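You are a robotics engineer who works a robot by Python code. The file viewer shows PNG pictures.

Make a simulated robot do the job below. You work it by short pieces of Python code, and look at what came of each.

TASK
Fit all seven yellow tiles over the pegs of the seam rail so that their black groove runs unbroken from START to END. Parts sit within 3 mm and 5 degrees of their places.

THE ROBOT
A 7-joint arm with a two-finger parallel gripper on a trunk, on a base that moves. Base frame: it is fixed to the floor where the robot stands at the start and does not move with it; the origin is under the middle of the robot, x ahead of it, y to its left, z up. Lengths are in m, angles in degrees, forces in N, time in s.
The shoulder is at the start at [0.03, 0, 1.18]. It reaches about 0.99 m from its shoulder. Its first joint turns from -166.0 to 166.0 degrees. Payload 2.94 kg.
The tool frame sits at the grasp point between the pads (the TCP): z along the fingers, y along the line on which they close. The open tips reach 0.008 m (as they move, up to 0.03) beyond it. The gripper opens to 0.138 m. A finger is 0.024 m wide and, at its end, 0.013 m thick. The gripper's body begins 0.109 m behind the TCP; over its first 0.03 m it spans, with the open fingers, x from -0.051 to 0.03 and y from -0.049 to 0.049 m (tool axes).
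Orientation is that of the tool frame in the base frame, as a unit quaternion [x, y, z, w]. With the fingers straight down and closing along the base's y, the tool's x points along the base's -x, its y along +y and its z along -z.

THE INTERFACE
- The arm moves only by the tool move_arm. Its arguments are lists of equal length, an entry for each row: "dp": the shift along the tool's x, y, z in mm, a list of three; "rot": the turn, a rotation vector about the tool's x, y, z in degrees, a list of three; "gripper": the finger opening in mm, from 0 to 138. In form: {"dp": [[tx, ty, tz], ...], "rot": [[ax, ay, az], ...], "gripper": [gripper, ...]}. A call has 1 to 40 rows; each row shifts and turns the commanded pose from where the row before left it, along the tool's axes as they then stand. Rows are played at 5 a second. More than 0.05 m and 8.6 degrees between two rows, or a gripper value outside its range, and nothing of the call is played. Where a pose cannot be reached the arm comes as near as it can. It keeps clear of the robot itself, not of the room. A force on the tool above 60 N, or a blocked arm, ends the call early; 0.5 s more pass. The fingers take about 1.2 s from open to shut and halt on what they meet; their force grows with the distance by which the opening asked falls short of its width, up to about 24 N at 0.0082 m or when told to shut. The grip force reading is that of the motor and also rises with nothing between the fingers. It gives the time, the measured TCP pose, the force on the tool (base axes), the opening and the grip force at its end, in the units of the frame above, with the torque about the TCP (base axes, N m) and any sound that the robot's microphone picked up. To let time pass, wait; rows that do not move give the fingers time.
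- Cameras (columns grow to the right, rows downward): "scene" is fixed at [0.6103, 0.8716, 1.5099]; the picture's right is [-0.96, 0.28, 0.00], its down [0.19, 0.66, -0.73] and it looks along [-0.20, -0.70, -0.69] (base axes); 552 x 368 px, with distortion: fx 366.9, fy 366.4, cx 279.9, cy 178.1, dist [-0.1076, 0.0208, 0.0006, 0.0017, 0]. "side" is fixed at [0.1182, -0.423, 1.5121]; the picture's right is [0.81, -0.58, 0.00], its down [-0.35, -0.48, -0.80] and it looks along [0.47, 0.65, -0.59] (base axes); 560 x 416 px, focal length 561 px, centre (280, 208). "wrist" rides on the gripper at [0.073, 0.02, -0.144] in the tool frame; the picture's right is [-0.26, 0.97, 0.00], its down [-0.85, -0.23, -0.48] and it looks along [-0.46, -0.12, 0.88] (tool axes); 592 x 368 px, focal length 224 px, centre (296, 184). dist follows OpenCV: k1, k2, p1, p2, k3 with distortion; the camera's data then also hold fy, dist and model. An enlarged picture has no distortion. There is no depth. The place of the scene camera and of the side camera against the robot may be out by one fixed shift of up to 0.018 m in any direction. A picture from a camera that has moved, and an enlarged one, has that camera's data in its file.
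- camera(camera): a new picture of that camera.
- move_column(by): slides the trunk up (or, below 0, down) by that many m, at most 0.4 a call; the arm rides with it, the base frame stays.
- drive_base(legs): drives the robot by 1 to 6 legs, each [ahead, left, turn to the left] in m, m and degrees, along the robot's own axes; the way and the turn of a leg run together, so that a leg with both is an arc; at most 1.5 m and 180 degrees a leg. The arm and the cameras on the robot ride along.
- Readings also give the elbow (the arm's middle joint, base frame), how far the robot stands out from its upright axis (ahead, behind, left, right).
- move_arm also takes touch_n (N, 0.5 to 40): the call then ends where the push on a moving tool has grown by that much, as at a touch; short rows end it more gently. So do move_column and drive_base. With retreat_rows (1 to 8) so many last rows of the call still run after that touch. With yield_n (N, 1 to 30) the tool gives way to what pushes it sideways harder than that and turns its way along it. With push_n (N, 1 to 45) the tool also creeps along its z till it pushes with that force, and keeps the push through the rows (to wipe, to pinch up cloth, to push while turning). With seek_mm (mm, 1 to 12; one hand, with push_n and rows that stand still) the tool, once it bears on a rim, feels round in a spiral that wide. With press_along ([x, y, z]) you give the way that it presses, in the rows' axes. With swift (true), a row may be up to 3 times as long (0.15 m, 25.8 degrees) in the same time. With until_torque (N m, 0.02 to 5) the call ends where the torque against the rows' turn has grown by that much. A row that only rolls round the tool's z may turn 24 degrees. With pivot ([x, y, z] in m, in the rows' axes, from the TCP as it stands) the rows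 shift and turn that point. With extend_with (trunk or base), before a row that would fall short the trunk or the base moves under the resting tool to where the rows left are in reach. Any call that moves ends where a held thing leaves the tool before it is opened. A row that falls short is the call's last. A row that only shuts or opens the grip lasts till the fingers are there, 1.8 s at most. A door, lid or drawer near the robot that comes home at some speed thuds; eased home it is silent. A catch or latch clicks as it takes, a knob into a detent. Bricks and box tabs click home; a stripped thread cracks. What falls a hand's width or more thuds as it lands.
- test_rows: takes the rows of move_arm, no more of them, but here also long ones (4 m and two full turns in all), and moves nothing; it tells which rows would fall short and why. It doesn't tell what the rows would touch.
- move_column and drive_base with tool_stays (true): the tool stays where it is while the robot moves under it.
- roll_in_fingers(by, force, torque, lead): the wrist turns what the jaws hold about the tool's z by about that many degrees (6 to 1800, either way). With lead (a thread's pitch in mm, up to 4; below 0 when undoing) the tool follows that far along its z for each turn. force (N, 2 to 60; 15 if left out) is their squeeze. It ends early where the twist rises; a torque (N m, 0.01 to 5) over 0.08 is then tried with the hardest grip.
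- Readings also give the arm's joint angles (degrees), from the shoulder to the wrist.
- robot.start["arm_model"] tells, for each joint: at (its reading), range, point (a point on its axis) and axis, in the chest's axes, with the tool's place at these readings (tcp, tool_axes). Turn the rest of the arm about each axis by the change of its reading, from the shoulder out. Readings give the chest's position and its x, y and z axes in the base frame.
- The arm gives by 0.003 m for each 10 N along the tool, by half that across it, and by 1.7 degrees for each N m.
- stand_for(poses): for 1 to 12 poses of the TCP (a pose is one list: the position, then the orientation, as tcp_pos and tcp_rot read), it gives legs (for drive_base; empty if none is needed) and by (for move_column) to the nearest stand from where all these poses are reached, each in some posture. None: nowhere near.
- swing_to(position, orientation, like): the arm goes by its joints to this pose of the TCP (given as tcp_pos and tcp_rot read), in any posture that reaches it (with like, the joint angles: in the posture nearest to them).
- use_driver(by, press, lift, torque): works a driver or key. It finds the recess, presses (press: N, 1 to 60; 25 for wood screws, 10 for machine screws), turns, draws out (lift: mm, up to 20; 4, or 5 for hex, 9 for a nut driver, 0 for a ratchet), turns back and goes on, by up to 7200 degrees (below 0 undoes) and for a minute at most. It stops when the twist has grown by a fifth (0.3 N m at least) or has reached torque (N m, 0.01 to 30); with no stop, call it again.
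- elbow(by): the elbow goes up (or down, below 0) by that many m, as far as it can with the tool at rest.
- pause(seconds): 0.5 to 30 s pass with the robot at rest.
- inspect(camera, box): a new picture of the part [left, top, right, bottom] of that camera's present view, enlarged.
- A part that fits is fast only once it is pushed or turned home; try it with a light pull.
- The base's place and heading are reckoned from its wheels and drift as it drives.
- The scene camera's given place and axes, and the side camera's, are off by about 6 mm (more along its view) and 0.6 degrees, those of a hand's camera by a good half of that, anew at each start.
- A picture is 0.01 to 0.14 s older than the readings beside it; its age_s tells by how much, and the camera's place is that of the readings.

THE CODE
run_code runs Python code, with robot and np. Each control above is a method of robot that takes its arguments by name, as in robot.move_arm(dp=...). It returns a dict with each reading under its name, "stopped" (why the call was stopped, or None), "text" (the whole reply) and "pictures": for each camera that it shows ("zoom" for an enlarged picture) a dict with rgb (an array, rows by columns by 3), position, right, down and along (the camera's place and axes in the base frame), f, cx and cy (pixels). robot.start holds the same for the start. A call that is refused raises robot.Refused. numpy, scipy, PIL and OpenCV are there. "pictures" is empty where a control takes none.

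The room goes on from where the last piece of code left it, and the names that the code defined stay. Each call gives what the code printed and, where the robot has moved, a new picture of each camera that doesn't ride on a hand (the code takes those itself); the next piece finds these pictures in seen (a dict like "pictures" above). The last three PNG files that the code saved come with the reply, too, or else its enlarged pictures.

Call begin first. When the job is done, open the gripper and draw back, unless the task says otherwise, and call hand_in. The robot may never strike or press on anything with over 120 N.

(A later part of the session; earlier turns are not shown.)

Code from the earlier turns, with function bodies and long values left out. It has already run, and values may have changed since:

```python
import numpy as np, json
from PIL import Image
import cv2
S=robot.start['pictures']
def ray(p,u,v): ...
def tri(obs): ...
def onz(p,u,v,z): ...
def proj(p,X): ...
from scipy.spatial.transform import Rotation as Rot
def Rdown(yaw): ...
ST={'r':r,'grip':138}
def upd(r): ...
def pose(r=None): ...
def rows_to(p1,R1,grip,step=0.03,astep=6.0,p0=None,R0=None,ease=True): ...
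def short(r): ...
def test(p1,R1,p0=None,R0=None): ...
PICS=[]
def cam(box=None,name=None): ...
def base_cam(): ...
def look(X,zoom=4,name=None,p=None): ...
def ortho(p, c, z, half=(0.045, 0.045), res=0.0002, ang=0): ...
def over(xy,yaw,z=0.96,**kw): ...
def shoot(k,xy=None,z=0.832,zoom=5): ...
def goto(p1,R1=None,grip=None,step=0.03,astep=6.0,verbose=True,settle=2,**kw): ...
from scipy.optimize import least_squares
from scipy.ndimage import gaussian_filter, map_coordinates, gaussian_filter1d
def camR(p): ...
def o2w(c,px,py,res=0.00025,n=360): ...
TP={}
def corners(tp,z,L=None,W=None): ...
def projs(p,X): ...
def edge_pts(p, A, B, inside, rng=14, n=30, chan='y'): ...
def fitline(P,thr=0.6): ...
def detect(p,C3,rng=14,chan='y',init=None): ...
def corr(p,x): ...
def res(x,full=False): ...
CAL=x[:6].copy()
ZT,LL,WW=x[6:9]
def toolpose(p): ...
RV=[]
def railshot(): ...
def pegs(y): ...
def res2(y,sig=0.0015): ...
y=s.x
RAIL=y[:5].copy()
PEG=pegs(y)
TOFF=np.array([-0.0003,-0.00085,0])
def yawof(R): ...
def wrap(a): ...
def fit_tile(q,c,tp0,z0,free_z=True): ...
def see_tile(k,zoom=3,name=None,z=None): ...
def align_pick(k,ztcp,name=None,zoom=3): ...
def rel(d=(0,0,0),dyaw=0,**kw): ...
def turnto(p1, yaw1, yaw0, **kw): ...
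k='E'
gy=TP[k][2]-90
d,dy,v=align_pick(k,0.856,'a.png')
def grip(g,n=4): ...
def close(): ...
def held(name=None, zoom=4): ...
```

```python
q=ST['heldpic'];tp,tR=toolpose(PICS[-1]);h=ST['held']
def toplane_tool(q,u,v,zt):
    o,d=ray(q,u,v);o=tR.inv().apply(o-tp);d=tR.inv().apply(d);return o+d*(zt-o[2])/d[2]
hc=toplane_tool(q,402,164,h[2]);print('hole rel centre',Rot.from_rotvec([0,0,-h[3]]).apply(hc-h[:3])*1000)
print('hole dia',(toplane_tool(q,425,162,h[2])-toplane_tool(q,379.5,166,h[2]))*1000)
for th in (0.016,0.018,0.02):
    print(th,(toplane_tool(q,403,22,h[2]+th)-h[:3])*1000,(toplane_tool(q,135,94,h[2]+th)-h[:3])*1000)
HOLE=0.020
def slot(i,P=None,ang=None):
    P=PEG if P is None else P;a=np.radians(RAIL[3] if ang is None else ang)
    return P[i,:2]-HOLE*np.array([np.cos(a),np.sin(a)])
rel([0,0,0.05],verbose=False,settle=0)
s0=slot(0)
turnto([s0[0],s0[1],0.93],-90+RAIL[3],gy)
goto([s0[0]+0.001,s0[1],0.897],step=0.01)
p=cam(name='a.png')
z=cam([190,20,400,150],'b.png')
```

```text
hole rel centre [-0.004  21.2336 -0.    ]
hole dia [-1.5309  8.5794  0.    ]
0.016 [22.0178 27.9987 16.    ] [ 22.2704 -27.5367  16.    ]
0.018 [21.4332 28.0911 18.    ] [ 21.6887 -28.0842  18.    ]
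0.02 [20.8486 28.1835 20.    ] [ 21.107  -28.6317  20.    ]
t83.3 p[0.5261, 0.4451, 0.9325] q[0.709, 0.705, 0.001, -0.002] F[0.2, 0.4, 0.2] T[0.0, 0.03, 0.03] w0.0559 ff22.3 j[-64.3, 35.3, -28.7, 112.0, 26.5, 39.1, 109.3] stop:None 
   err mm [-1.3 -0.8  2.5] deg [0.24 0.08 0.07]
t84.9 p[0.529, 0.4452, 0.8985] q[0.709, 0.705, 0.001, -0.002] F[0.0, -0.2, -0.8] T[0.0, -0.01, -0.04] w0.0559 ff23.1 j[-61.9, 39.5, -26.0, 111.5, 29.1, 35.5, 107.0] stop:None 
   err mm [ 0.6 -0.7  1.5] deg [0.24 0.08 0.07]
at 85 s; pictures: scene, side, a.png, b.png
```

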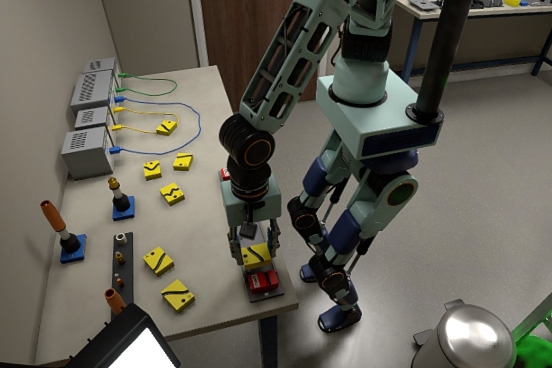

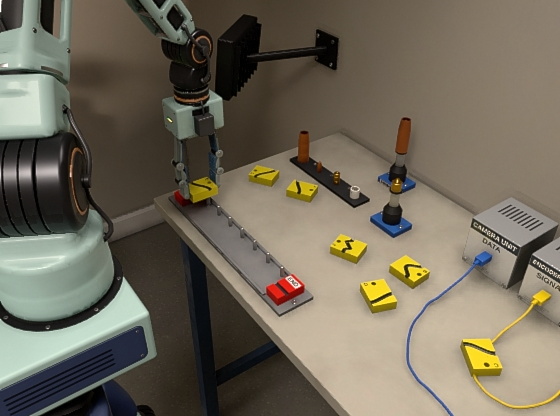

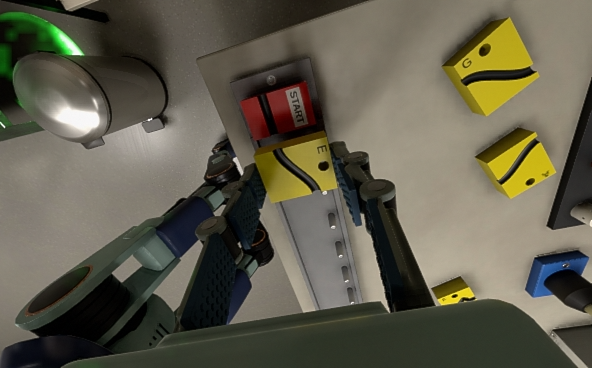

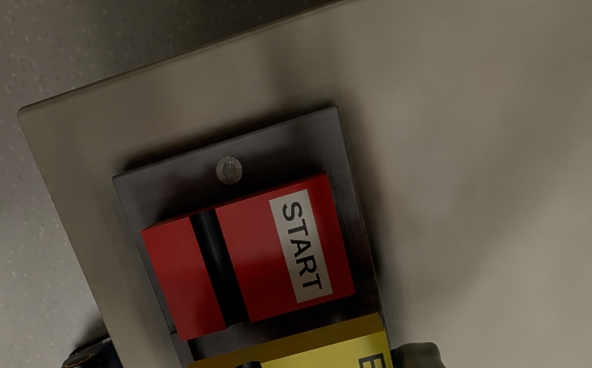

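```python
HOLE=0.0212
def fit_block(q,tp0,z0,W=0.034,freeW=False,rng=20,name=None):
    c=detect(q,corners(tp0,z0,LL,W),rng=rng,chan='r')
    if c is None: return None
    if name:
        im=q['rgb'].copy();cv2.polylines(im,[np.round(c*16).astype(np.int32)],True,(0,255,0),1,cv2.LINE_AA,4);Image.fromarray(im).save(name)
    s=least_squares(lambda v:np.r_[(projs(q,corners(v[:3],v[3],LL,v[4] if freeW else W))-c).ravel(),(v[4]-W)*1],np.r_[tp0,z0,W],x_scale=[.001,.001,1,.001,.001])
    return s.x,np.abs(s.fun).max().round(2)
for j,(p,zs,ends) in enumerate(RV):
    for kk,e in ends.items():
        q=corr(e,y[5:11]);q['position']=q['position']+y[11+3*j:14+3*j]
        print(j,kk,fit_block(q,[0.5262,0.4850,-0.4] if kk=='START' else [0.5243,0.143,-0.4],0.851,freeW=True,rng=30))
for i in (-1,7):
    pass
print(slot(0),slot(6))
p=cam();zp=look([0.526,0.485,0.851],4,p=corr(p,CAL));q=corr(zp,CAL)
print(fit_block(q,[0.5262,0.4850,-0.4],0.851,freeW=True,rng=30,name='a.png'))
h=held('b.png');tp,tR=toolpose(PICS[-1]);print(tp+tR.apply(h[:3]),yawof(tR)-np.degrees(h[3]))
```

```text
0 START None
2 END None
3 END None
4 END None
5 END None
6 START None
[0.5262 0.4459] [0.5244 0.1825]
(array([ 0.5258,  0.4864, -0.5025,  0.8527,  0.0343]), np.float64(0.22))
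held mm [-0.1298 -1.0337  9.2107] deg [-0.1047 -0.3899  0.1975] res 0.21 | flat [-0.0853 -1.0109  9.0886] 0.24 0.38
[0.53   0.4454 0.8884] -90.56297377136438
at 85 s; pictures: a.png, b.png
```

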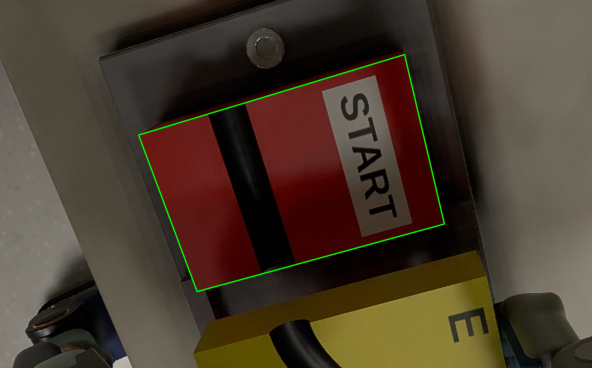

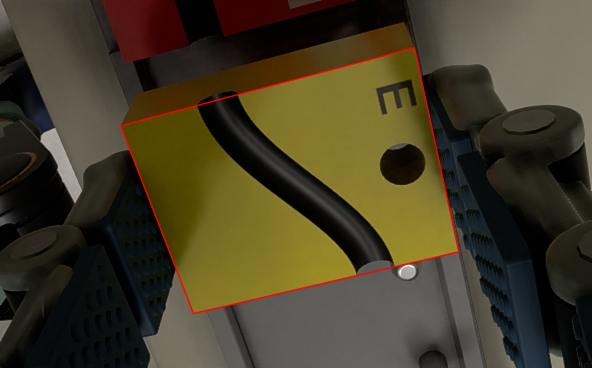

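```python
for j,(p,zs,ends) in enumerate(RV):
    for kk,e in ends.items():
        q=corr(e,y[5:11]);q['position']=q['position']+y[11+3*j:14+3*j]
        print(j,kk,fit_block(q,[0.5262,0.4855,-0.4] if kk=='START' else [0.5243,0.1425,-0.4],0.852,freeW=True,rng=11))
def find_peg(q,P,half=0.006):
    res=0.0001
    im=ortho(q,P,P[2],(half+0.003001,half+0.003001),res);g=gaussian_filter(im.astype(float).mean(2),1.5)
    n=g.shape[0];c=(n-1)/2;gy_,gx_=np.gradient(g)
    th=np.linspace(0,2*np.pi,48,endpoint=False);cs,sn=np.cos(th),np.sin(th)
    m=int(half/res);ii,jj=np.mgrid[-m:m+1,-m:m+1];best=None
    for rad in (19,21,23):
        U=c+jj[...,None]+rad*cs;Vv=c+ii[...,None]+rad*sn
        gr=-(map_coordinates(gx_,[Vv,U],order=1)*cs+map_coordinates(gy_,[Vv,U],order=1)*sn)
        sc=(np.sign(gr)*np.sqrt(np.abs(gr))).mean(-1)
        i,j=np.unravel_index(sc.argmax(),sc.shape)
        if best is None or sc[i,j]>best[0]: best=(sc[i,j],ii[i,j],jj[i,j],rad)
    sc,di,dj,rad=best
    W=np.array([P[0]-di*res,P[1]-dj*res,P[2]])
    im=im.copy();cv2.circle(im,(int((c+dj)*16),int((c+di)*16)),rad*16,(255,0,0),1,cv2.LINE_AA,4)
    return W,sc,im
def see_pegs(idx,name=None):
    p=cam();pc=corr(p,CAL);obs=[];ims=[]
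    for i in idx:
        u,v=proj(pc,PEG[i])
        if not(5<u<587 and 5<v<300): continue
        q=corr(look(PEG[i],6,p=pc),CAL);W,sc,im=find_peg(q,PEG[i]);ims.append(im)
        print(' peg',i,np.round((W-PEG[i])[:2]*1000,2),round(sc,2));obs.append((i,q,proj(q,W),sc))
    if name and ims: Image.fromarray(np.hstack(ims)).save(name)
    return obs
obs=see_pegs([1,2,3,4],'a.png')
```

```text
0 START (array([ 0.5268,  0.4863, -0.2433,  0.8534,  0.0343]), np.float64(0.75))
2 END (array([ 0.5244,  0.1436, -0.3682,  0.8535,  0.0342]), np.float64(0.07))
3 END (array([ 0.525 ,  0.1428, -0.3679,  0.8524,  0.0342]), np.float64(0.23))
4 END (array([ 0.5241,  0.1427, -0.4148,  0.8537,  0.0343]), np.float64(0.08))
5 END (array([ 0.5243,  0.1419, -0.4264,  0.8538,  0.0344]), np.float64(0.14))
6 START (array([ 0.5265,  0.4855, -0.3888,  0.8531,  0.0342]), np.float64(0.14))
 peg 1 [-0.8  1.4] 4.62
 peg 2 [-0.8  1.2] 4.3
 peg 3 [-0.9  0.9] 3.84
 peg 4 [-0.9  0.4] 3.44
at 85 s; pictures: a.png
```

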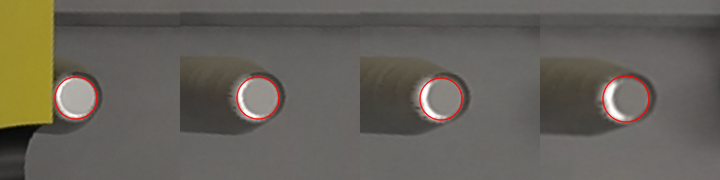

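```python
PITCH=0.04395
def railpts(v):
    a=np.radians(v[3]);e=np.array([np.cos(a),np.sin(a),0]);n=np.array([-np.sin(a),np.cos(a),0]);c=np.array(v[:3])
    P=np.array([c-n*PITCH*(i-3) for i in range(7)])
    st=c-e*HOLE+n*(3*PITCH+0.0394)+[0,0,-0.0052];en=c-e*HOLE-n*(3*PITCH+0.0394)+[0,0,-0.0052]
    return P,st,en
def measure(i,names=('a.png','b.png'),quiet=False):
    idx=[j for j in (i-2,i-1,i+1,i+2) if 0<=j<7]
    obs=[o for o in see_pegs(idx,names[0]) if o[3]>2.0]
    P,st,en=railpts(RAIL[:4]);bl=[]
    for which,X,ok in ((0,st,i==0),(1,en,i==6)):
        if not ok: continue
        p=cam();q=corr(look(X,4,p=corr(p,CAL)),CAL)
        c=detect(q,corners([X[0],X[1],RAIL[3]],X[2],LL,0.03425),rng=14,chan='r')
        if c is not None: bl.append((which,q,c))
    def f(v):
        P,st,en=railpts(v);out=[(v[:3]-RAIL[:3])/np.array([0.003,0.003,0.0012]),[(v[3]-RAIL[3])/0.2]]
        for j,q,uv,sc in obs: out.append((proj(q,P[j])-uv)*((P[j]-q['position'])@q['along'])/q['f']/0.00015)
        for w,q,c in bl:
            X=(st,en)[w];out.append(((projs(q,corners([X[0],X[1],v[3]],X[2],LL,0.03425))-c)*((X-q['position'])@q['along'])/q['f']/0.00025).ravel())
        return np.concatenate(out)
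    s=least_squares(f,RAIL[:4],x_scale=[.001,.001,.001,1],loss='soft_l1');v=s.x
    h=held(names[1]);h=ST['held'];tp,tR=toolpose(PICS[-1])
    Rh=tR*Rot.from_rotvec([0,0,h[3]]);top=tp+tR.apply(h[:3]);hole=top+Rh.apply([0,HOLE,0.017])
    P,_,_=railpts(v);d=P[i]-hole;dyaw=wrap(v[3]-90-yawof(Rh))
    print('rail',(v-RAIL[:4])*[1000,1000,1000,1],'maxres',np.abs(s.fun).max().round(1),'nblock',len(bl),'| peg-hole mm',d*1000,'dyaw',round(dyaw,2),'tile top above seat',round((top[2]-v[2]+0.0052)*1000,1),'tilt',np.degrees(tR.apply([0,0,1])[:2]))
    ST['above']=top[2]-v[2]+0.0052
    return d,dyaw
def fix(d,dyaw,dz=0,bias=0.0,**kw):
    # turn about the hole
    a=np.radians(dyaw+bias);return rel([d[0],d[1]-a*HOLE,dz],dyaw+bias,**kw)
d,dyaw=measure(0)
fix(d,dyaw,d[2]+0.003,0.5,step=0.005)
d,dyaw=measure(0)
```

```text
peg 1 [-0.8  1.4] 4.55
 peg 2 [-0.8  1.2] 4.29
held mm [-0.1322 -1.0329  9.2058] deg [-0.0951 -0.3736  0.198 ] res 0.21 | flat [-0.089  -1.0112  9.0877] 0.24 0.36
rail [-0.8765  0.9897 -0.3405 -0.0768] maxres 0.6 nblock 1 | peg-hole mm [ -4.5185   1.6202 -13.2317] dyaw 0.09 tile top above seat 35.5 tilt [-0.0736  0.1814]
t86.4 p[0.5239, 0.4461, 0.8872] q[0.706, 0.708, 0.001, -0.003] F[-0.2, 0.0, 0.1] T[0.0, 0.01, -0.02] w0.0559 ff22.8 j[-61.6, 40.4, -25.0, 112.1, 29.8, 33.9, 106.4] stop:None 
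   err mm [ 0.1 -1.2  0.4] deg [ 0.32  0.16 -0.04]
 peg 1 [-1.8  1.2] 4.46
 peg 2 [-1.8  0.8] 4.03
held mm [-0.1185 -1.0248  9.1782] deg [-0.0622 -0.353   0.2218] res 0.15 | flat [-0.0751 -1.0055  9.061 ] 0.25 0.32
rail [-1.8689  1.2566  0.3261 -0.0699] maxres 4.3 nblock 1 | peg-hole mm [ 0.0007  0.7613 -2.5848] dyaw -0.34 tile top above seat 24.8 tilt [-0.1086  0.1863]
at 86 s; pictures: scene, side, a.png, b.png
```

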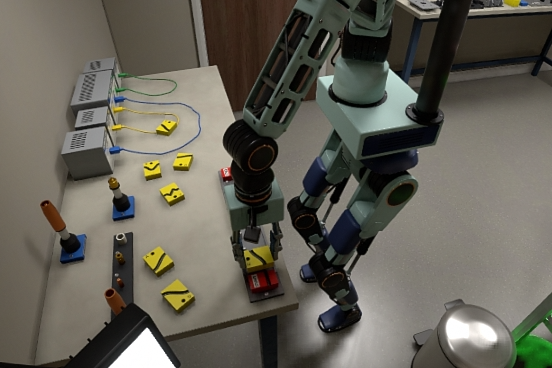

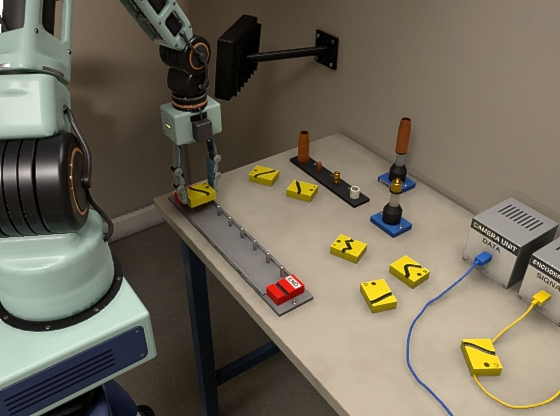

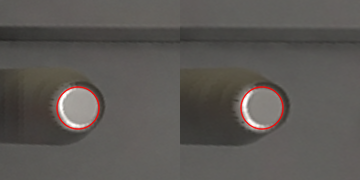

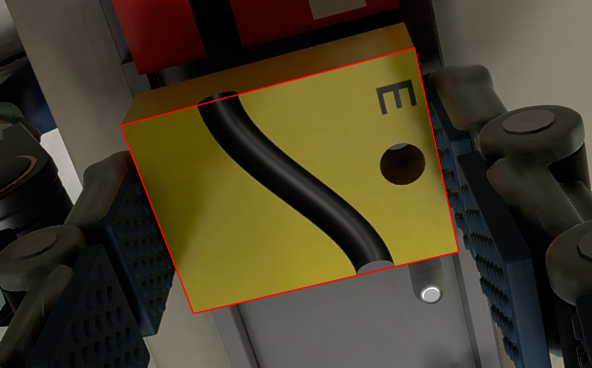

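```python
r=rel([0,0.0004,-0.005],step=0.0015,touch_n=6,settle=1)
if not r['stopped']:
    r=rel([0,0,-0.008],step=0.0015,touch_n=6,settle=1)
d,dyaw=measure(0)
```

```text
t88.0 p[0.5238, 0.4479, 0.8824] q[0.706, 0.708, 0.001, -0.003] F[0.5, 0.0, -0.3] T[-0.01, 0.02, -0.01] w0.0559 ff22.7 j[-61.4, 40.9, -24.6, 112.0, 30.2, 33.3, 106.1] stop:None 
   err mm [-0.   0.2  0.6] deg [ 0.32  0.16 -0.04]
t90.1 p[0.5243, 0.4461, 0.8755] q[0.706, 0.708, 0.002, -0.002] F[-0.3, 0.2, 0.0] T[0.0, -0.01, -0.01] w0.0559 ff22.7 j[-60.8, 41.8, -23.9, 111.9, 30.7, 32.4, 105.6] stop:None 
   err mm [ 0.5 -1.6  1.7] deg [ 0.32  0.   -0.04]
 peg 1 [-0.3  0.5] 4.37
 peg 2 [-0.2  0. ] 4.04
held mm [-0.087  -1.0259  9.1144] deg [-0.1967 -0.3891  0.1798] res 0.19 | flat [-0.0513 -0.9992  9.0112] 0.24 0.42
rail [-0.2028  1.0451  1.0195  0.0483] maxres 0.8 nblock 0 | peg-hole mm [ 0.238   1.0289 10.3134] dyaw -0.38 tile top above seat 11.9 tilt [0.009 0.151]
at 90 s; pictures: scene, side, a.png, b.png
```

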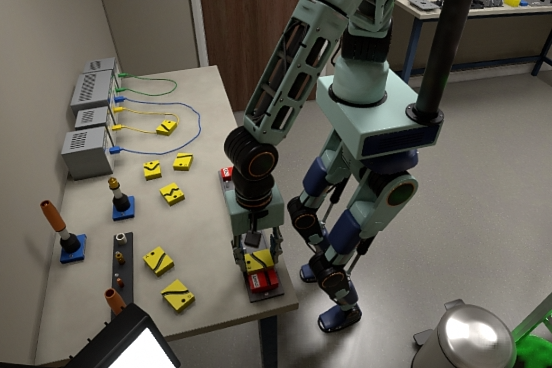

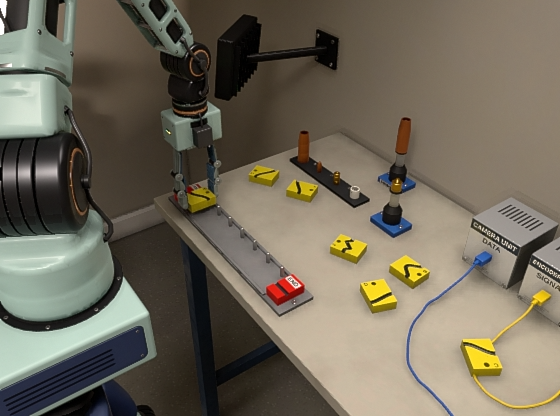

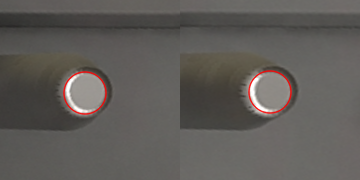

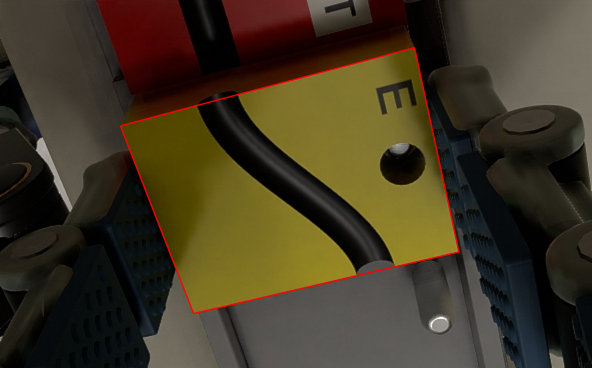

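```python
fix([0,0],dyaw,0,verbose=False)
r=rel([0,0,-0.016],step=0.0015,touch_n=5,settle=0)
d,dyaw=measure(0)
zs=robot.inspect(camera='side',box=[165,165,245,225]);Image.fromarray(zs['pictures']['zoom']['rgb']).save('c.png')
```

```text
t93.7 p[0.5244, 0.4473, 0.8639] q[0.709, 0.705, 0.001, -0.003] F[-0.2, -0.6, 0.2] T[-0.03, -0.04, 0.02] w0.0559 ff23.1 j[-60.2, 43.4, -23.0, 111.6, 31.7, 31.2, 105.4] stop:stopped in row 12: the force on the tool changed by as much as was asked; the commanded pose now lies on the row's line, as far along as the tool got 
   err mm [ 0.6 -0.5  6.1] deg [ 0.32  0.16 -0.14]
 peg 1 [-2.   1.9] 4.35
 peg 2 [-2.   1.6] 3.8
held mm [-0.0615 -1.0203  9.0738] deg [-0.1163 -0.3502  0.1713] res 0.13 | flat [-0.0235 -0.9988  8.9686] 0.21 0.34
rail [-2.0389  1.3683 -0.3309 -0.0495] maxres 1.0 nblock 1 | peg-hole mm [ 0.2114 -0.3108 21.5578] dyaw 0.04 tile top above seat 0.6 tilt [-0.0193  0.2608]
at 94 s; pictures: scene, side, a.png, b.png, c.png
```

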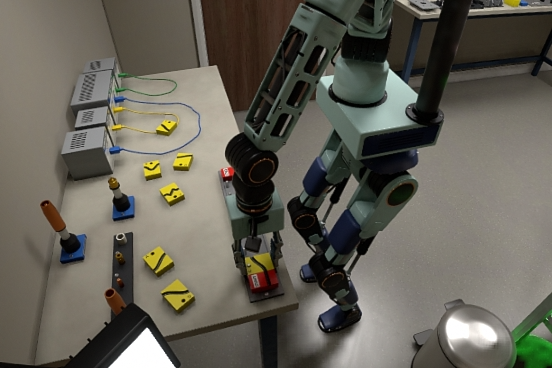

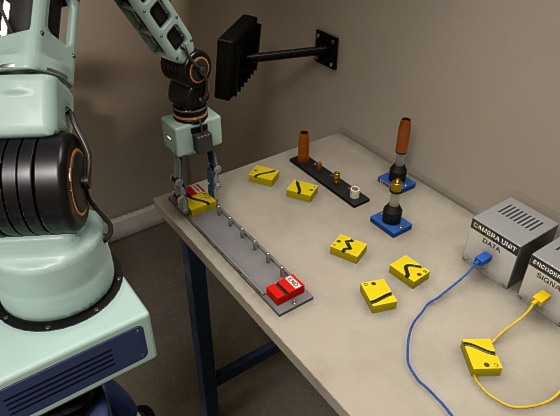

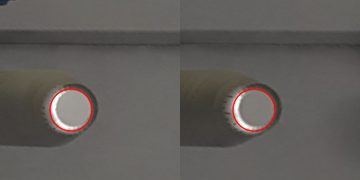

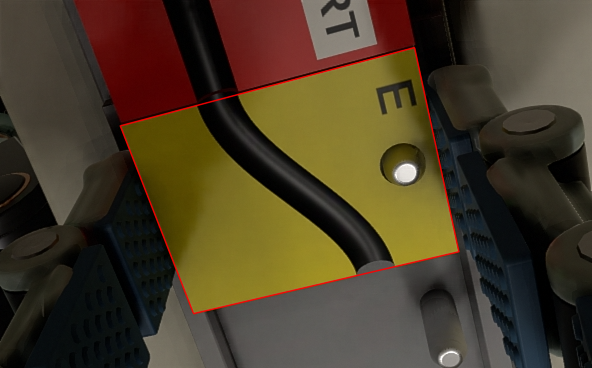

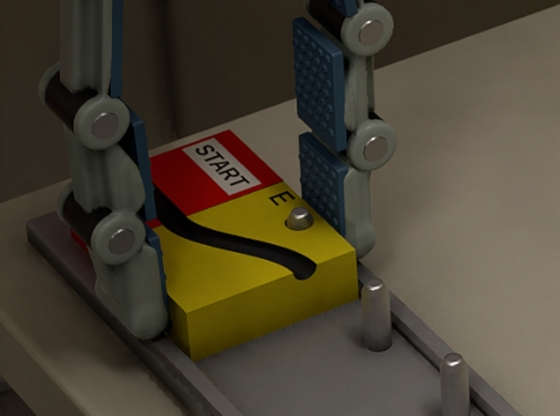

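```python
def release():
    ST['grip']=78
    g=[52,57,62,70,78,78]
    r=upd(robot.move_arm(dp=[[0,0,0]]*len(g),rot=[[0,0,0]]*len(g),gripper=g));print(short(r))
    return rel([0,0,0.035],step=0.008,verbose=False)
def check(i,name='a.png'):
    s=slot(i);p=cam();q=corr(look([s[0],s[1]+0.015,0.853],3,p=corr(p,CAL)),CAL)
    Image.fromarray(ortho(q,[s[0],s[1]+0.015],0.8533,(0.04,0.055),0.00015,ang=RAIL[3])).save(name)
release();check(0)
def approach(k,gy=None):
    gy=TP[k][2]-90 if gy is None else gy
    p0=ST['cmd'][0]
    goto([p0[0],p0[1],0.95],grip=80,verbose=False,settle=0)
    print(test([TP[k][0],TP[k][1],0.95],Rdown(gy)) if abs(gy-ST['yaw'])<170 else '')
    r=turnto([TP[k][0],TP[k][1],0.95],gy,ST['yaw'])
    return r
for n,a,b in [('boxtop',(108,146),(516,249)),('boxtop2',(104,125),(474,218))]:
    print(n,tri([(S['scene'],*a),(S['side'],*b)]))
k='B'
approach(k)
cam(name='b.png');
```

```text
t95.4 p[0.5254, 0.4468, 0.8636] q[0.709, 0.705, 0.001, -0.003] F[-0.5, -0.3, 0.5] T[-0.02, -0.01, 0.0] w0.078 ff0.1 j[-60.2, 43.5, -23.1, 111.4, 31.6, 31.3, 105.5] stop:None
boxtop (array([ 0.868 , -0.0595,  0.8738]), [np.float64(0.011494314014524765), np.float64(0.011494314014524828)])
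boxtop2 (array([ 0.8271, -0.0109,  0.9523]), [np.float64(0.0167598779634049), np.float64(0.0167598779634048)])
every row is in reach
t102.2 p[0.7352, 0.0591, 0.9498] q[0.999, 0.032, 0.002, 0.0] F[-0.4, 0.0, 0.2] T[0.0, 0.0, -0.02] w0.0799 ff0.0 j[-20.9, 52.3, -46.6, 87.6, 42.5, 58.7, 139.0] stop:None 
   err mm [-2.2  1.  -0.2] deg [ 0.01 -0.23  0.33]
at 102 s; pictures: scene, side, a.png, b.png
```

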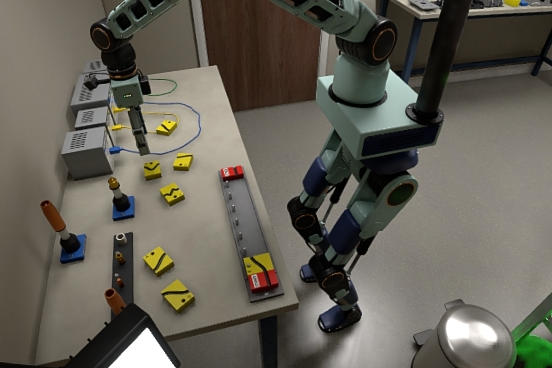

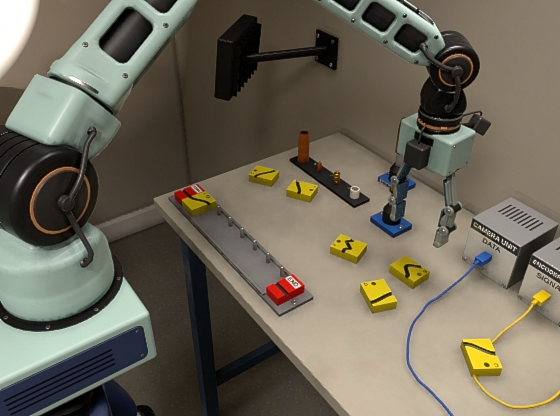

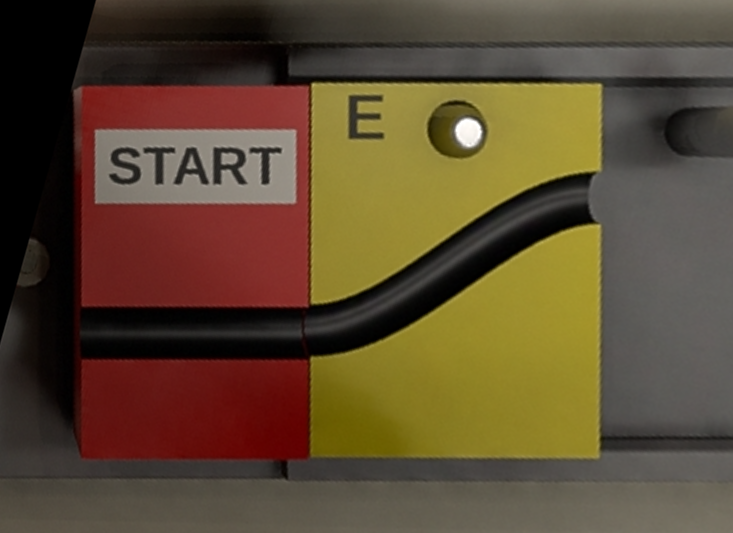

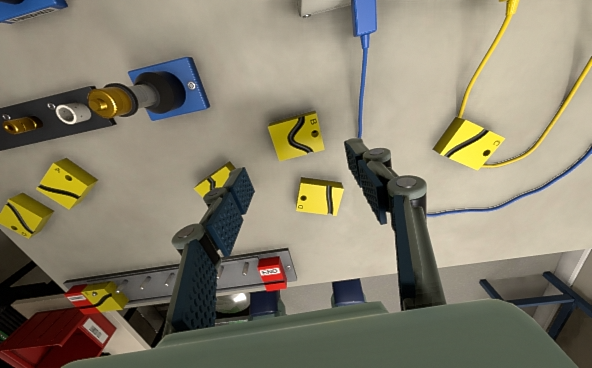

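```python
ZG=0.8572
def pick(k):
    goto([TP[k][0],TP[k][1],0.883],step=0.02,verbose=False)
    d,dy,v=align_pick(k,ZG,'a.png')
    assert np.abs(d[:2]).max()<0.008 and abs(dy)<4
    TP[k]=v[:3]
    rel([d[0],d[1],0],dy,verbose=False,settle=0)
    r=rel([0,0,d[2]],step=0.005,touch_n=6)
    assert not r['stopped']
    d,dy,v=align_pick(k,ZG,'a.png')
    assert np.abs(d).max()<0.004
    rel(d,dy,verbose=False)
    close()
    assert 0.053<ST['r']['width']<0.058
    rel([0,0,0.03],step=0.008)
    held('b.png')
pick('B')
```

```text
B tile [  0.7365   0.0595 -86.8391   0.8459] fit 0.36 tool [0.739  0.0566 0.8832] d mm [ -2.1053   2.0843 -25.3371] dyaw -0.05 tilt [ 0.2413 -0.1503]
t106.6 p[0.7339, 0.0607, 0.86] q[1.0, 0.027, 0.002, 0.001] F[-0.4, 0.0, -0.3] T[0.06, -0.01, 0.0] w0.0799 ff0.1 j[-18.7, 60.5, -42.0, 88.2, 48.9, 50.6, 135.5] stop:None 
   err mm [-1.3  0.5  2.3] deg [-0.11 -0.23 -0.2 ]
B tile [  0.7366   0.0597 -86.8489   0.845 ] fit 0.36 tool [0.7354 0.0593 0.8581] d mm [ 1.5475 -0.4024 -1.1171] dyaw -0.05 tilt [ 0.2838 -0.0879]
t110.1 p[0.7365, 0.0596, 0.8589] q[1.0, 0.027, 0.001, 0.001] F[0.1, -0.2, 0.7] T[-0.01, -0.01, 0.01] w0.0562 ff23.6 j[-18.5, 60.9, -42.0, 87.7, 48.9, 50.8, 135.7] stop:None
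t111.8 p[0.7374, 0.0599, 0.8873] q[1.0, 0.027, 0.001, 0.001] F[-0.1, -0.8, -0.4] T[-0.03, 0.01, 0.01] w0.0562 ff23.1 j[-19.5, 58.1, -43.7, 87.9, 46.9, 53.4, 136.9] stop:None 
   err mm [0.6 0.1 0.8] deg [-0.11 -0.12 -0.14]
held mm [-0.2757 -1.1052 11.8075] deg [-0.4569 -0.2763 -0.084 ] res 0.12 | flat [-0.2806 -1.0734 11.7996] 0.04 0.48
at 112 s; pictures: scene, side, a.png, b.png
```

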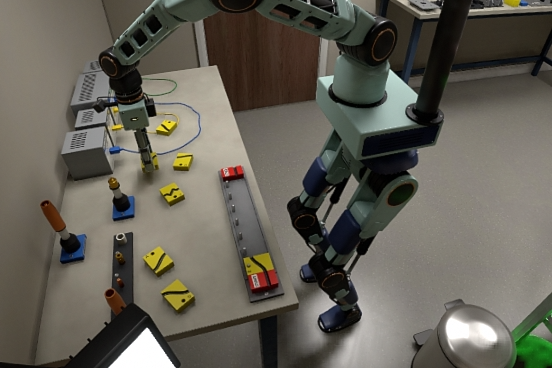

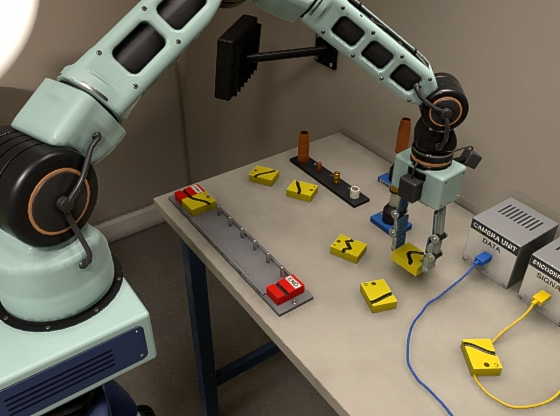

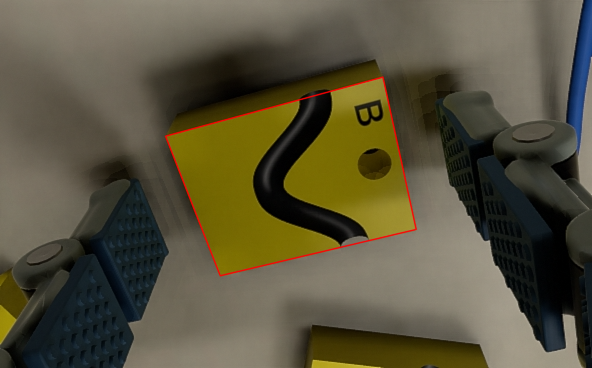

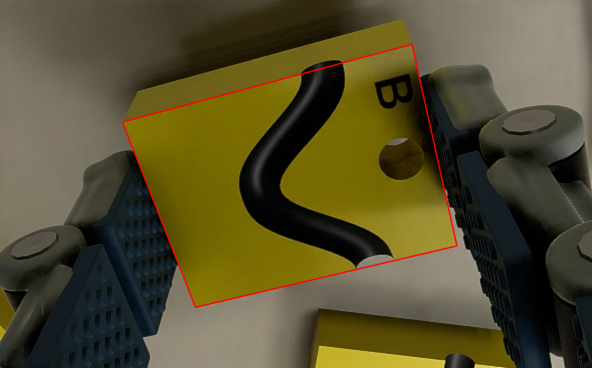

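```python
def carry(i):
    p0=ST['cmd'][0];goto([p0[0],p0[1],0.94],verbose=False,settle=0)
    s=slot(i);turnto([s[0]-0.001,s[1]+0.001,0.94],-90+RAIL[3],ST['yaw'])
    goto([s[0]-0.001,s[1]+0.001,0.888+ST['held'][2]],step=0.012,verbose=False)
def lineup(i,bias=0.5):
    d,dyaw=measure(i)
    assert np.abs(d[:2]).max()<0.008 and abs(dyaw)<3
    fix(d,dyaw,d[2]+0.003,bias,step=0.005,touch_n=6)
    d,dyaw=measure(i)
    return d,dyaw
carry(1)
d,dyaw=lineup(1)
```

```text
t116.5 p[0.5243, 0.4033, 0.9401] q[0.709, 0.705, 0.001, 0.002] F[-0.1, -0.8, -0.2] T[0.01, 0.01, 0.01] w0.0562 ff23.3 j[-62.2, 31.4, -29.8, 117.6, 25.4, 37.0, 105.6] stop:None 
   err mm [-0.6  0.3  0.1] deg [-0.08 -0.24  0.07]
 peg 0 [-0.6  1.2] 2.84
 peg 2 [-0.7  1.1] 4.61
 peg 3 [-0.7  0.8] 4.25
held mm [-0.2547 -1.0397 11.7275] deg [-0.2034 -0.5335 -0.0103] res 0.2 | flat [-0.2001 -1.0064 11.5722] 0.06 0.52
rail [-0.7043  1.1292  0.2807 -0.0362] maxres 0.5 nblock 0 | peg-hole mm [ -0.2617   0.4173 -11.6794] dyaw 0.04 tile top above seat 33.8 tilt [0.1916 0.0601]
t119.2 p[0.5226, 0.4033, 0.8905] q[0.706, 0.708, 0.003, 0.001] F[-0.1, 0.1, -0.1] T[0.0, -0.02, 0.0] w0.0562 ff23.2 j[-58.2, 37.4, -24.9, 117.9, 29.9, 30.7, 101.5] stop:None 
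   err mm [-2.   0.1 -0.6] deg [ 0.16 -0.32  0.01]
 peg 0 [-0.1  1.5] 3.01
 peg 2 [-0.1  1.4] 4.58
 peg 3 [-0.1  0.9] 4.04
held mm [-0.2319 -1.0205 11.6601] deg [-0.2028 -0.4755 -0.0169] res 0.22 | flat [-0.1851 -0.9898 11.5258] 0.05 0.48
rail [-0.1052  1.4662  0.4566  0.0032] maxres 1.0 nblock 0 | peg-hole mm [ 0.8102 -0.3908 -2.3679] dyaw -0.42 tile top above seat 24.5 tilt [ 0.2323 -0.0309]
at 119 s; pictures: scene, side, a.png, b.png
```

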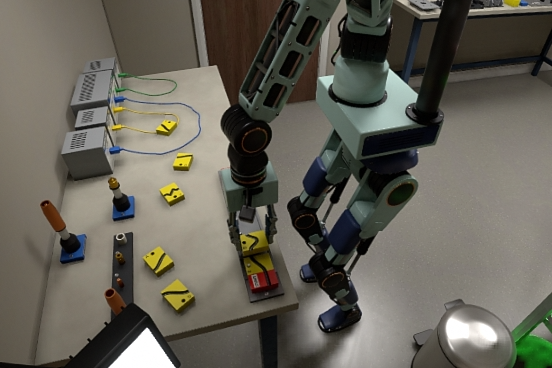

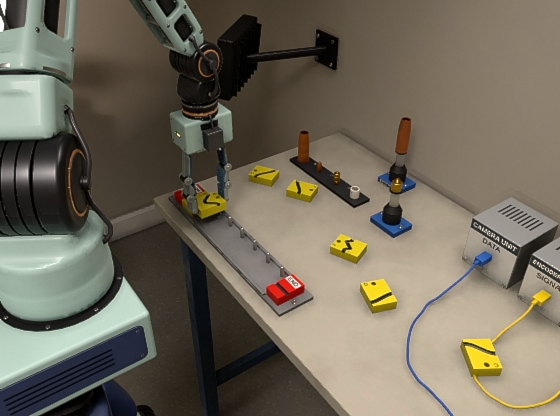

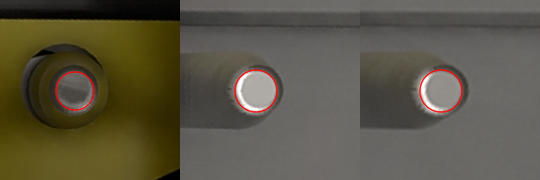

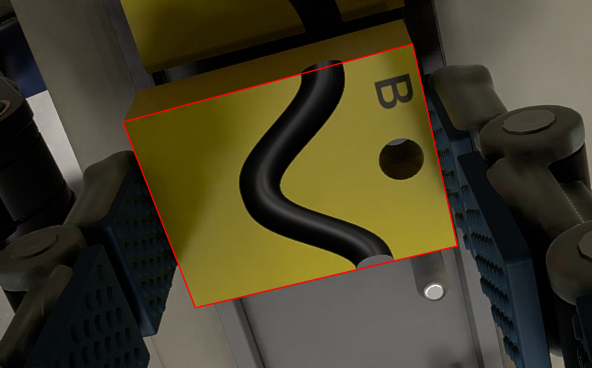

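```python
def insert(i,d,ybias=-0.0002):
    r=rel([d[0],d[1]+ybias,-0.001],step=0.0015,touch_n=6,settle=1,verbose=False)
    if not r['stopped']: r=rel([0,0,-0.012],step=0.0015,touch_n=6,settle=1)
    d,dyaw=measure(i)
    if r['stopped']: print('STOPPED EARLY');return False
    fix([d[0]*0.7,d[1]*0.7],dyaw,0,verbose=False)
    r=rel([0,0,-ST['above']-0.004],step=0.0015,touch_n=5,settle=0)
    d,dyaw=measure(i)
    return ST['above']<0.0015
def sidezoom(X,name='c.png',camera='side',w=80):
    u,v=proj(S[camera],np.array(X)+[0.002,-0.014,-0.013])
    h=w*0.743
    zs=robot.inspect(camera=camera,box=[int(u-w/2),int(v-h/2),int(u+w/2),int(v+h/2)]);Image.fromarray(zs['pictures']['zoom']['rgb']).save(name)
ok=insert(1,d);print(ok)
sidezoom([*slot(1),0.85])
```

```text
t122.6 p[0.5238, 0.4033, 0.8786] q[0.706, 0.708, -0.001, 0.002] F[0.0, 0.3, -0.1] T[0.03, -0.01, 0.02] w0.0562 ff23.5 j[-57.3, 39.1, -23.9, 117.4, 30.6, 29.6, 100.7] stop:None 
   err mm [-1.6  0.7  0.5] deg [-0.24 -0.08  0.01]
 peg 0 [ 0.3 -0.4] 2.9
 peg 2 [ 0.3 -0.8] 4.49
 peg 3 [ 0.3 -1.4] 4.06
held mm [-0.2298 -1.0247 11.6462] deg [-0.1948 -0.4817 -0.003 ] res 0.21 | flat [-0.1814 -0.9941 11.508 ] 0.06 0.52
rail [ 0.2969 -0.3511  0.9269  0.0041] maxres 0.8 nblock 0 | peg-hole mm [-0.4346  0.6651  9.6609] dyaw -0.56 tile top above seat 12.5 tilt [ 0.086  -0.2872]
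t126.2 p[0.5224, 0.4031, 0.8661] q[0.709, 0.705, -0.001, 0.002] F[0.8, 0.8, 0.5] T[0.03, 0.03, 0.06] w0.0562 ff22.9 j[-56.4, 40.6, -22.7, 117.3, 31.8, 28.1, 100.2] stop:stopped in row 12: the force on the tool changed by as much as was asked; the commanded pose now lies on the row's line, as far along as the tool got 
   err mm [-2.7 -0.2  4.5] deg [-0.24 -0.08  0.08]
 peg 0 [-1.2  1.1] 3.07
 peg 2 [-1.2  0.3] 4.39
 peg 3 [-1.2 -0.4] 3.86
held mm [-0.1661 -1.0253 11.5618] deg [-0.274  -0.5067 -0.0819] res 0.15 | flat [-0.122  -0.9902 11.4311] 0.01 0.52
rail [-1.2034  1.2452  1.4565  0.0061] maxres 1.2 nblock 0 | peg-hole mm [ 0.1733  0.617  21.828 ] dyaw -0.1 tile top above seat 0.3 tilt [ 0.0997 -0.1986]
True
at 126 s; pictures: scene, side, a.png, b.png, c.png
```

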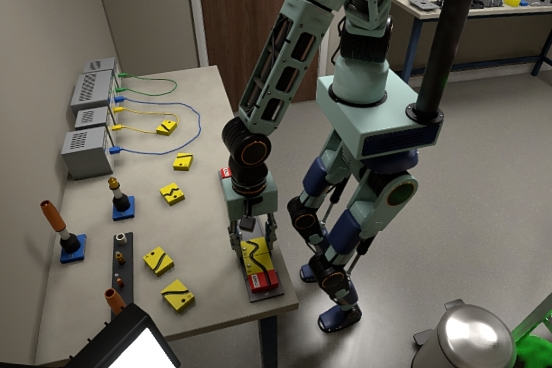

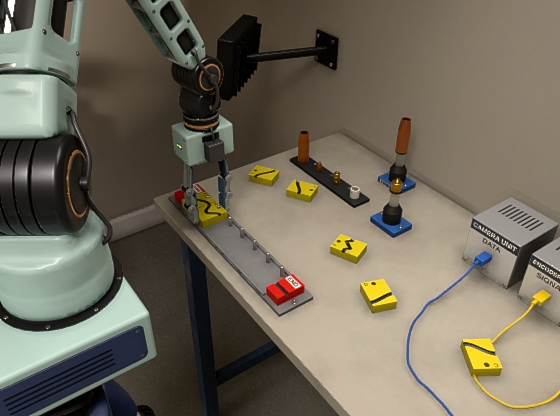

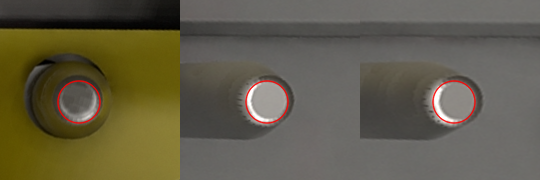

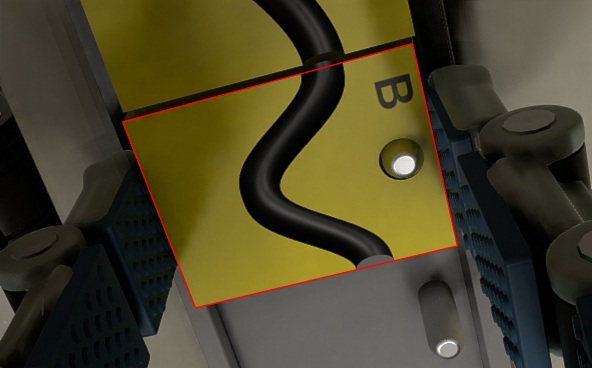

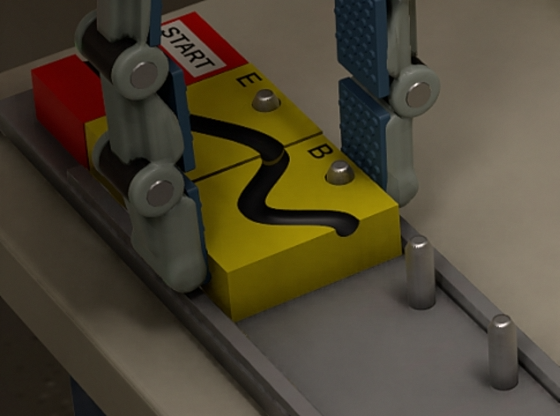

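```python
rel([0,0.0008,0.0002],-0.1)
release();check(1,'c.png')
k='G';approach(k)
sidezoom([0.70,0.5,1.0],'a.png',w=240)
cam(name='b.png');
```

```text
t126.9 p[0.5224, 0.4031, 0.8661] q[0.709, 0.705, -0.001, 0.002] F[0.0, -0.1, 0.4] T[-0.01, 0.01, -0.01] w0.0562 ff23.4 j[-56.4, 40.6, -22.7, 117.3, 31.8, 28.1, 100.2] stop:None 
   err mm [ 0.  -0.8 -0.2] deg [ 0.  -0.   0.1]
t128.9 p[0.5243, 0.4029, 0.8652] q[0.709, 0.705, -0.001, 0.002] F[-0.3, 0.6, 0.5] T[0.01, 0.01, -0.01] w0.0778 ff0.1 j[-56.5, 40.7, -22.7, 117.2, 31.8, 28.2, 100.3] stop:None
every row is in reach
t136.9 p[0.702, 0.4651, 0.948] q[-0.264, 0.965, 0.0, 0.0] F[0.2, 0.0, 0.1] T[0.01, 0.0, 0.01] w0.0796 ff0.2 j[-31.6, 50.0, 0.2, 73.5, -0.1, 56.5, 1.1] stop:None 
   err mm [ 0.5 -2.  -2. ] deg [ 0.    0.   -0.18]
at 137 s; pictures: scene, side, c.png, a.png, b.png
```

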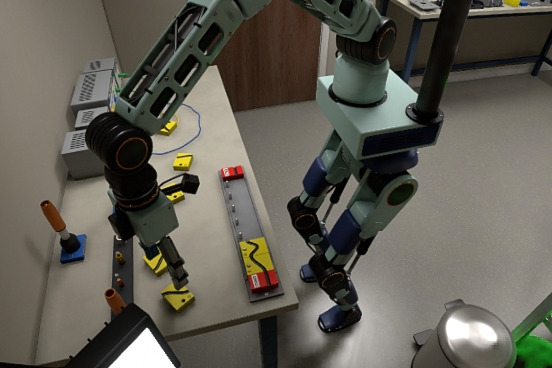

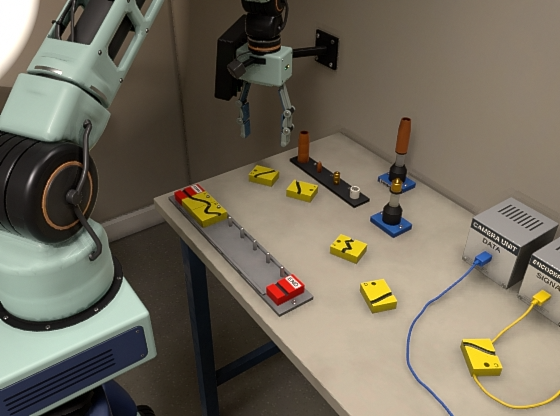

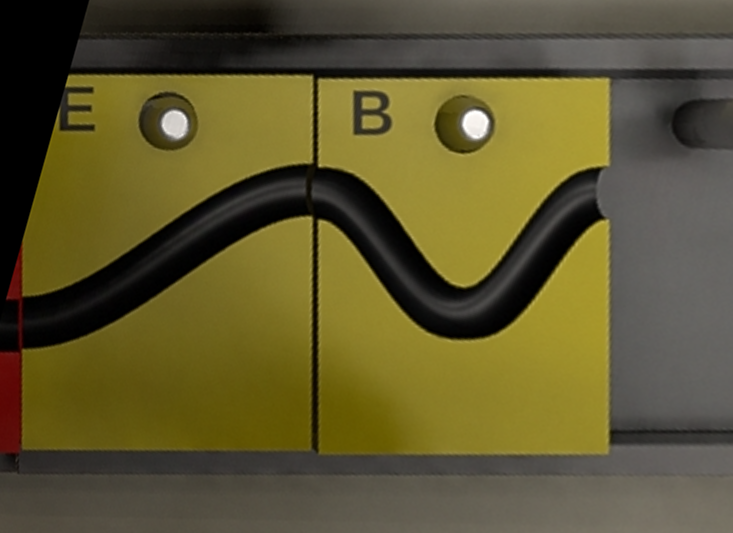

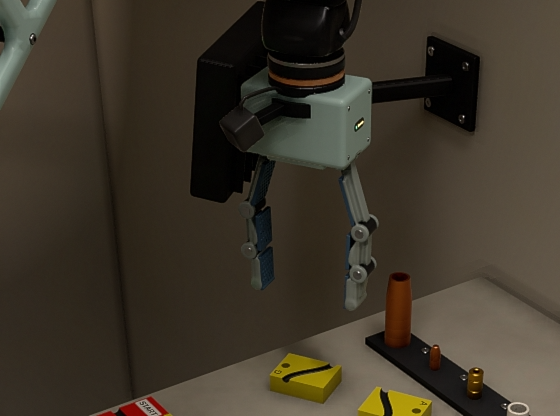

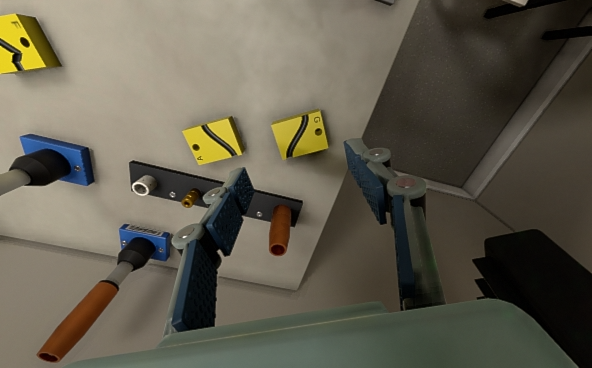

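```python
pick('G')
carry(2)
d,dyaw=lineup(2)
```

```text
G tile [  0.7015   0.4685 120.6116   0.8463] fit 0.2 tool [0.7041 0.4675 0.883 ] d mm [ -3.2265   1.5327 -24.7448] dyaw 0.13 tilt [0.0167 0.0491]
t141.2 p[0.701, 0.4692, 0.8586] q[-0.267, 0.964, 0.002, -0.001] F[-0.2, 0.2, 0.5] T[0.01, 0.01, 0.02] w0.0796 ff0.0 j[-31.8, 58.6, 0.4, 73.2, -0.4, 48.1, 1.2] stop:None 
   err mm [2.7 0.5 0.3] deg [0.19 0.17 0.06]
G tile [  0.7018   0.4667 120.5878   0.8442] fit 0.28 tool [0.7019 0.468  0.8563] d mm [-0.7903 -0.6536 -0.2123] dyaw -0.41 tilt [0.0235 0.0965]
t144.9 p[0.699, 0.4677, 0.8571] q[-0.263, 0.965, 0.0, 0.0] F[0.8, 0.0, -0.6] T[0.01, 0.01, 0.01] w0.0559 ff22.8 j[-31.9, 58.5, 0.3, 73.6, -0.3, 47.8, 1.6] stop:None
t146.6 p[0.7005, 0.4668, 0.8869] q[-0.263, 0.965, 0.0, -0.001] F[0.5, 0.2, -0.3] T[0.02, 0.0, 0.0] w0.0559 ff22.7 j[-31.7, 55.3, 0.4, 74.3, -0.3, 50.3, 1.5] stop:None 
   err mm [ 3.  -1.2 -1.1] deg [-0.03  0.11  0.  ]
no fit
t152.6 p[0.5262, 0.359, 0.9405] q[0.709, 0.705, 0.002, -0.001] F[0.0, -0.4, 0.2] T[0.0, 0.04, -0.01] w0.0559 ff22.7 j[-57.9, 28.8, -30.3, 122.3, 25.4, 34.7, 99.6] stop:None 
   err mm [ 1.6 -0.1  0.5] deg [ 0.24 -0.08  0.07]
 peg 0 [-0.1 -0.3] 3.68
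 peg 1 [-0.1  0.1] 2.86
 peg 3 [0.  0.6] 4.61
 peg 4 [0.  0.6] 4.04
held mm [-0.8796 -1.0329 11.6149] deg [-0.2052 -0.2017 -0.1187] res 0.17 | flat [-0.8702 -1.0148 11.5811] -0.06 0.33
rail [-0.0259 -0.2448 -1.1771  0.0354] maxres 1.0 nblock 0 | peg-hole mm [ -2.0126   1.2706 -10.2405] dyaw -0.32 tile top above seat 32.4 tilt [0.1777 0.2085]
t155.3 p[0.5261, 0.3595, 0.8907] q[0.709, 0.706, 0.002, -0.001] F[1.1, -0.6, 0.8] T[-0.02, 0.0, 0.03] w0.0559 ff23.3 j[-53.4, 35.1, -24.7, 122.6, 30.9, 28.1, 95.1] stop:None 
   err mm [ 3.6 -0.8 -1.5] deg [ 0.24 -0.08 -0.03]
 peg 0 [-0.1  1.3] 3.43
 peg 1 [-0.2  1.3] 2.89
 peg 3 [-0.2  0.7] 4.58
 peg 4 [-0.3  0.1] 4.07
held mm [-0.8761 -1.0214 11.5929] deg [-0.1538 -0.1552 -0.1052] res 0.18 | flat [-0.8684 -1.0076 11.566 ] -0.06 0.3
rail [-0.2331  1.1865  0.8995 -0.0391] maxres 1.2 nblock 0 | peg-hole mm [-0.5233 -0.4173 -3.3974] dyaw -0.31 tile top above seat 25.5 tilt [0.1988 0.1151]
at 155 s; pictures: scene, side, a.png, b.png
```

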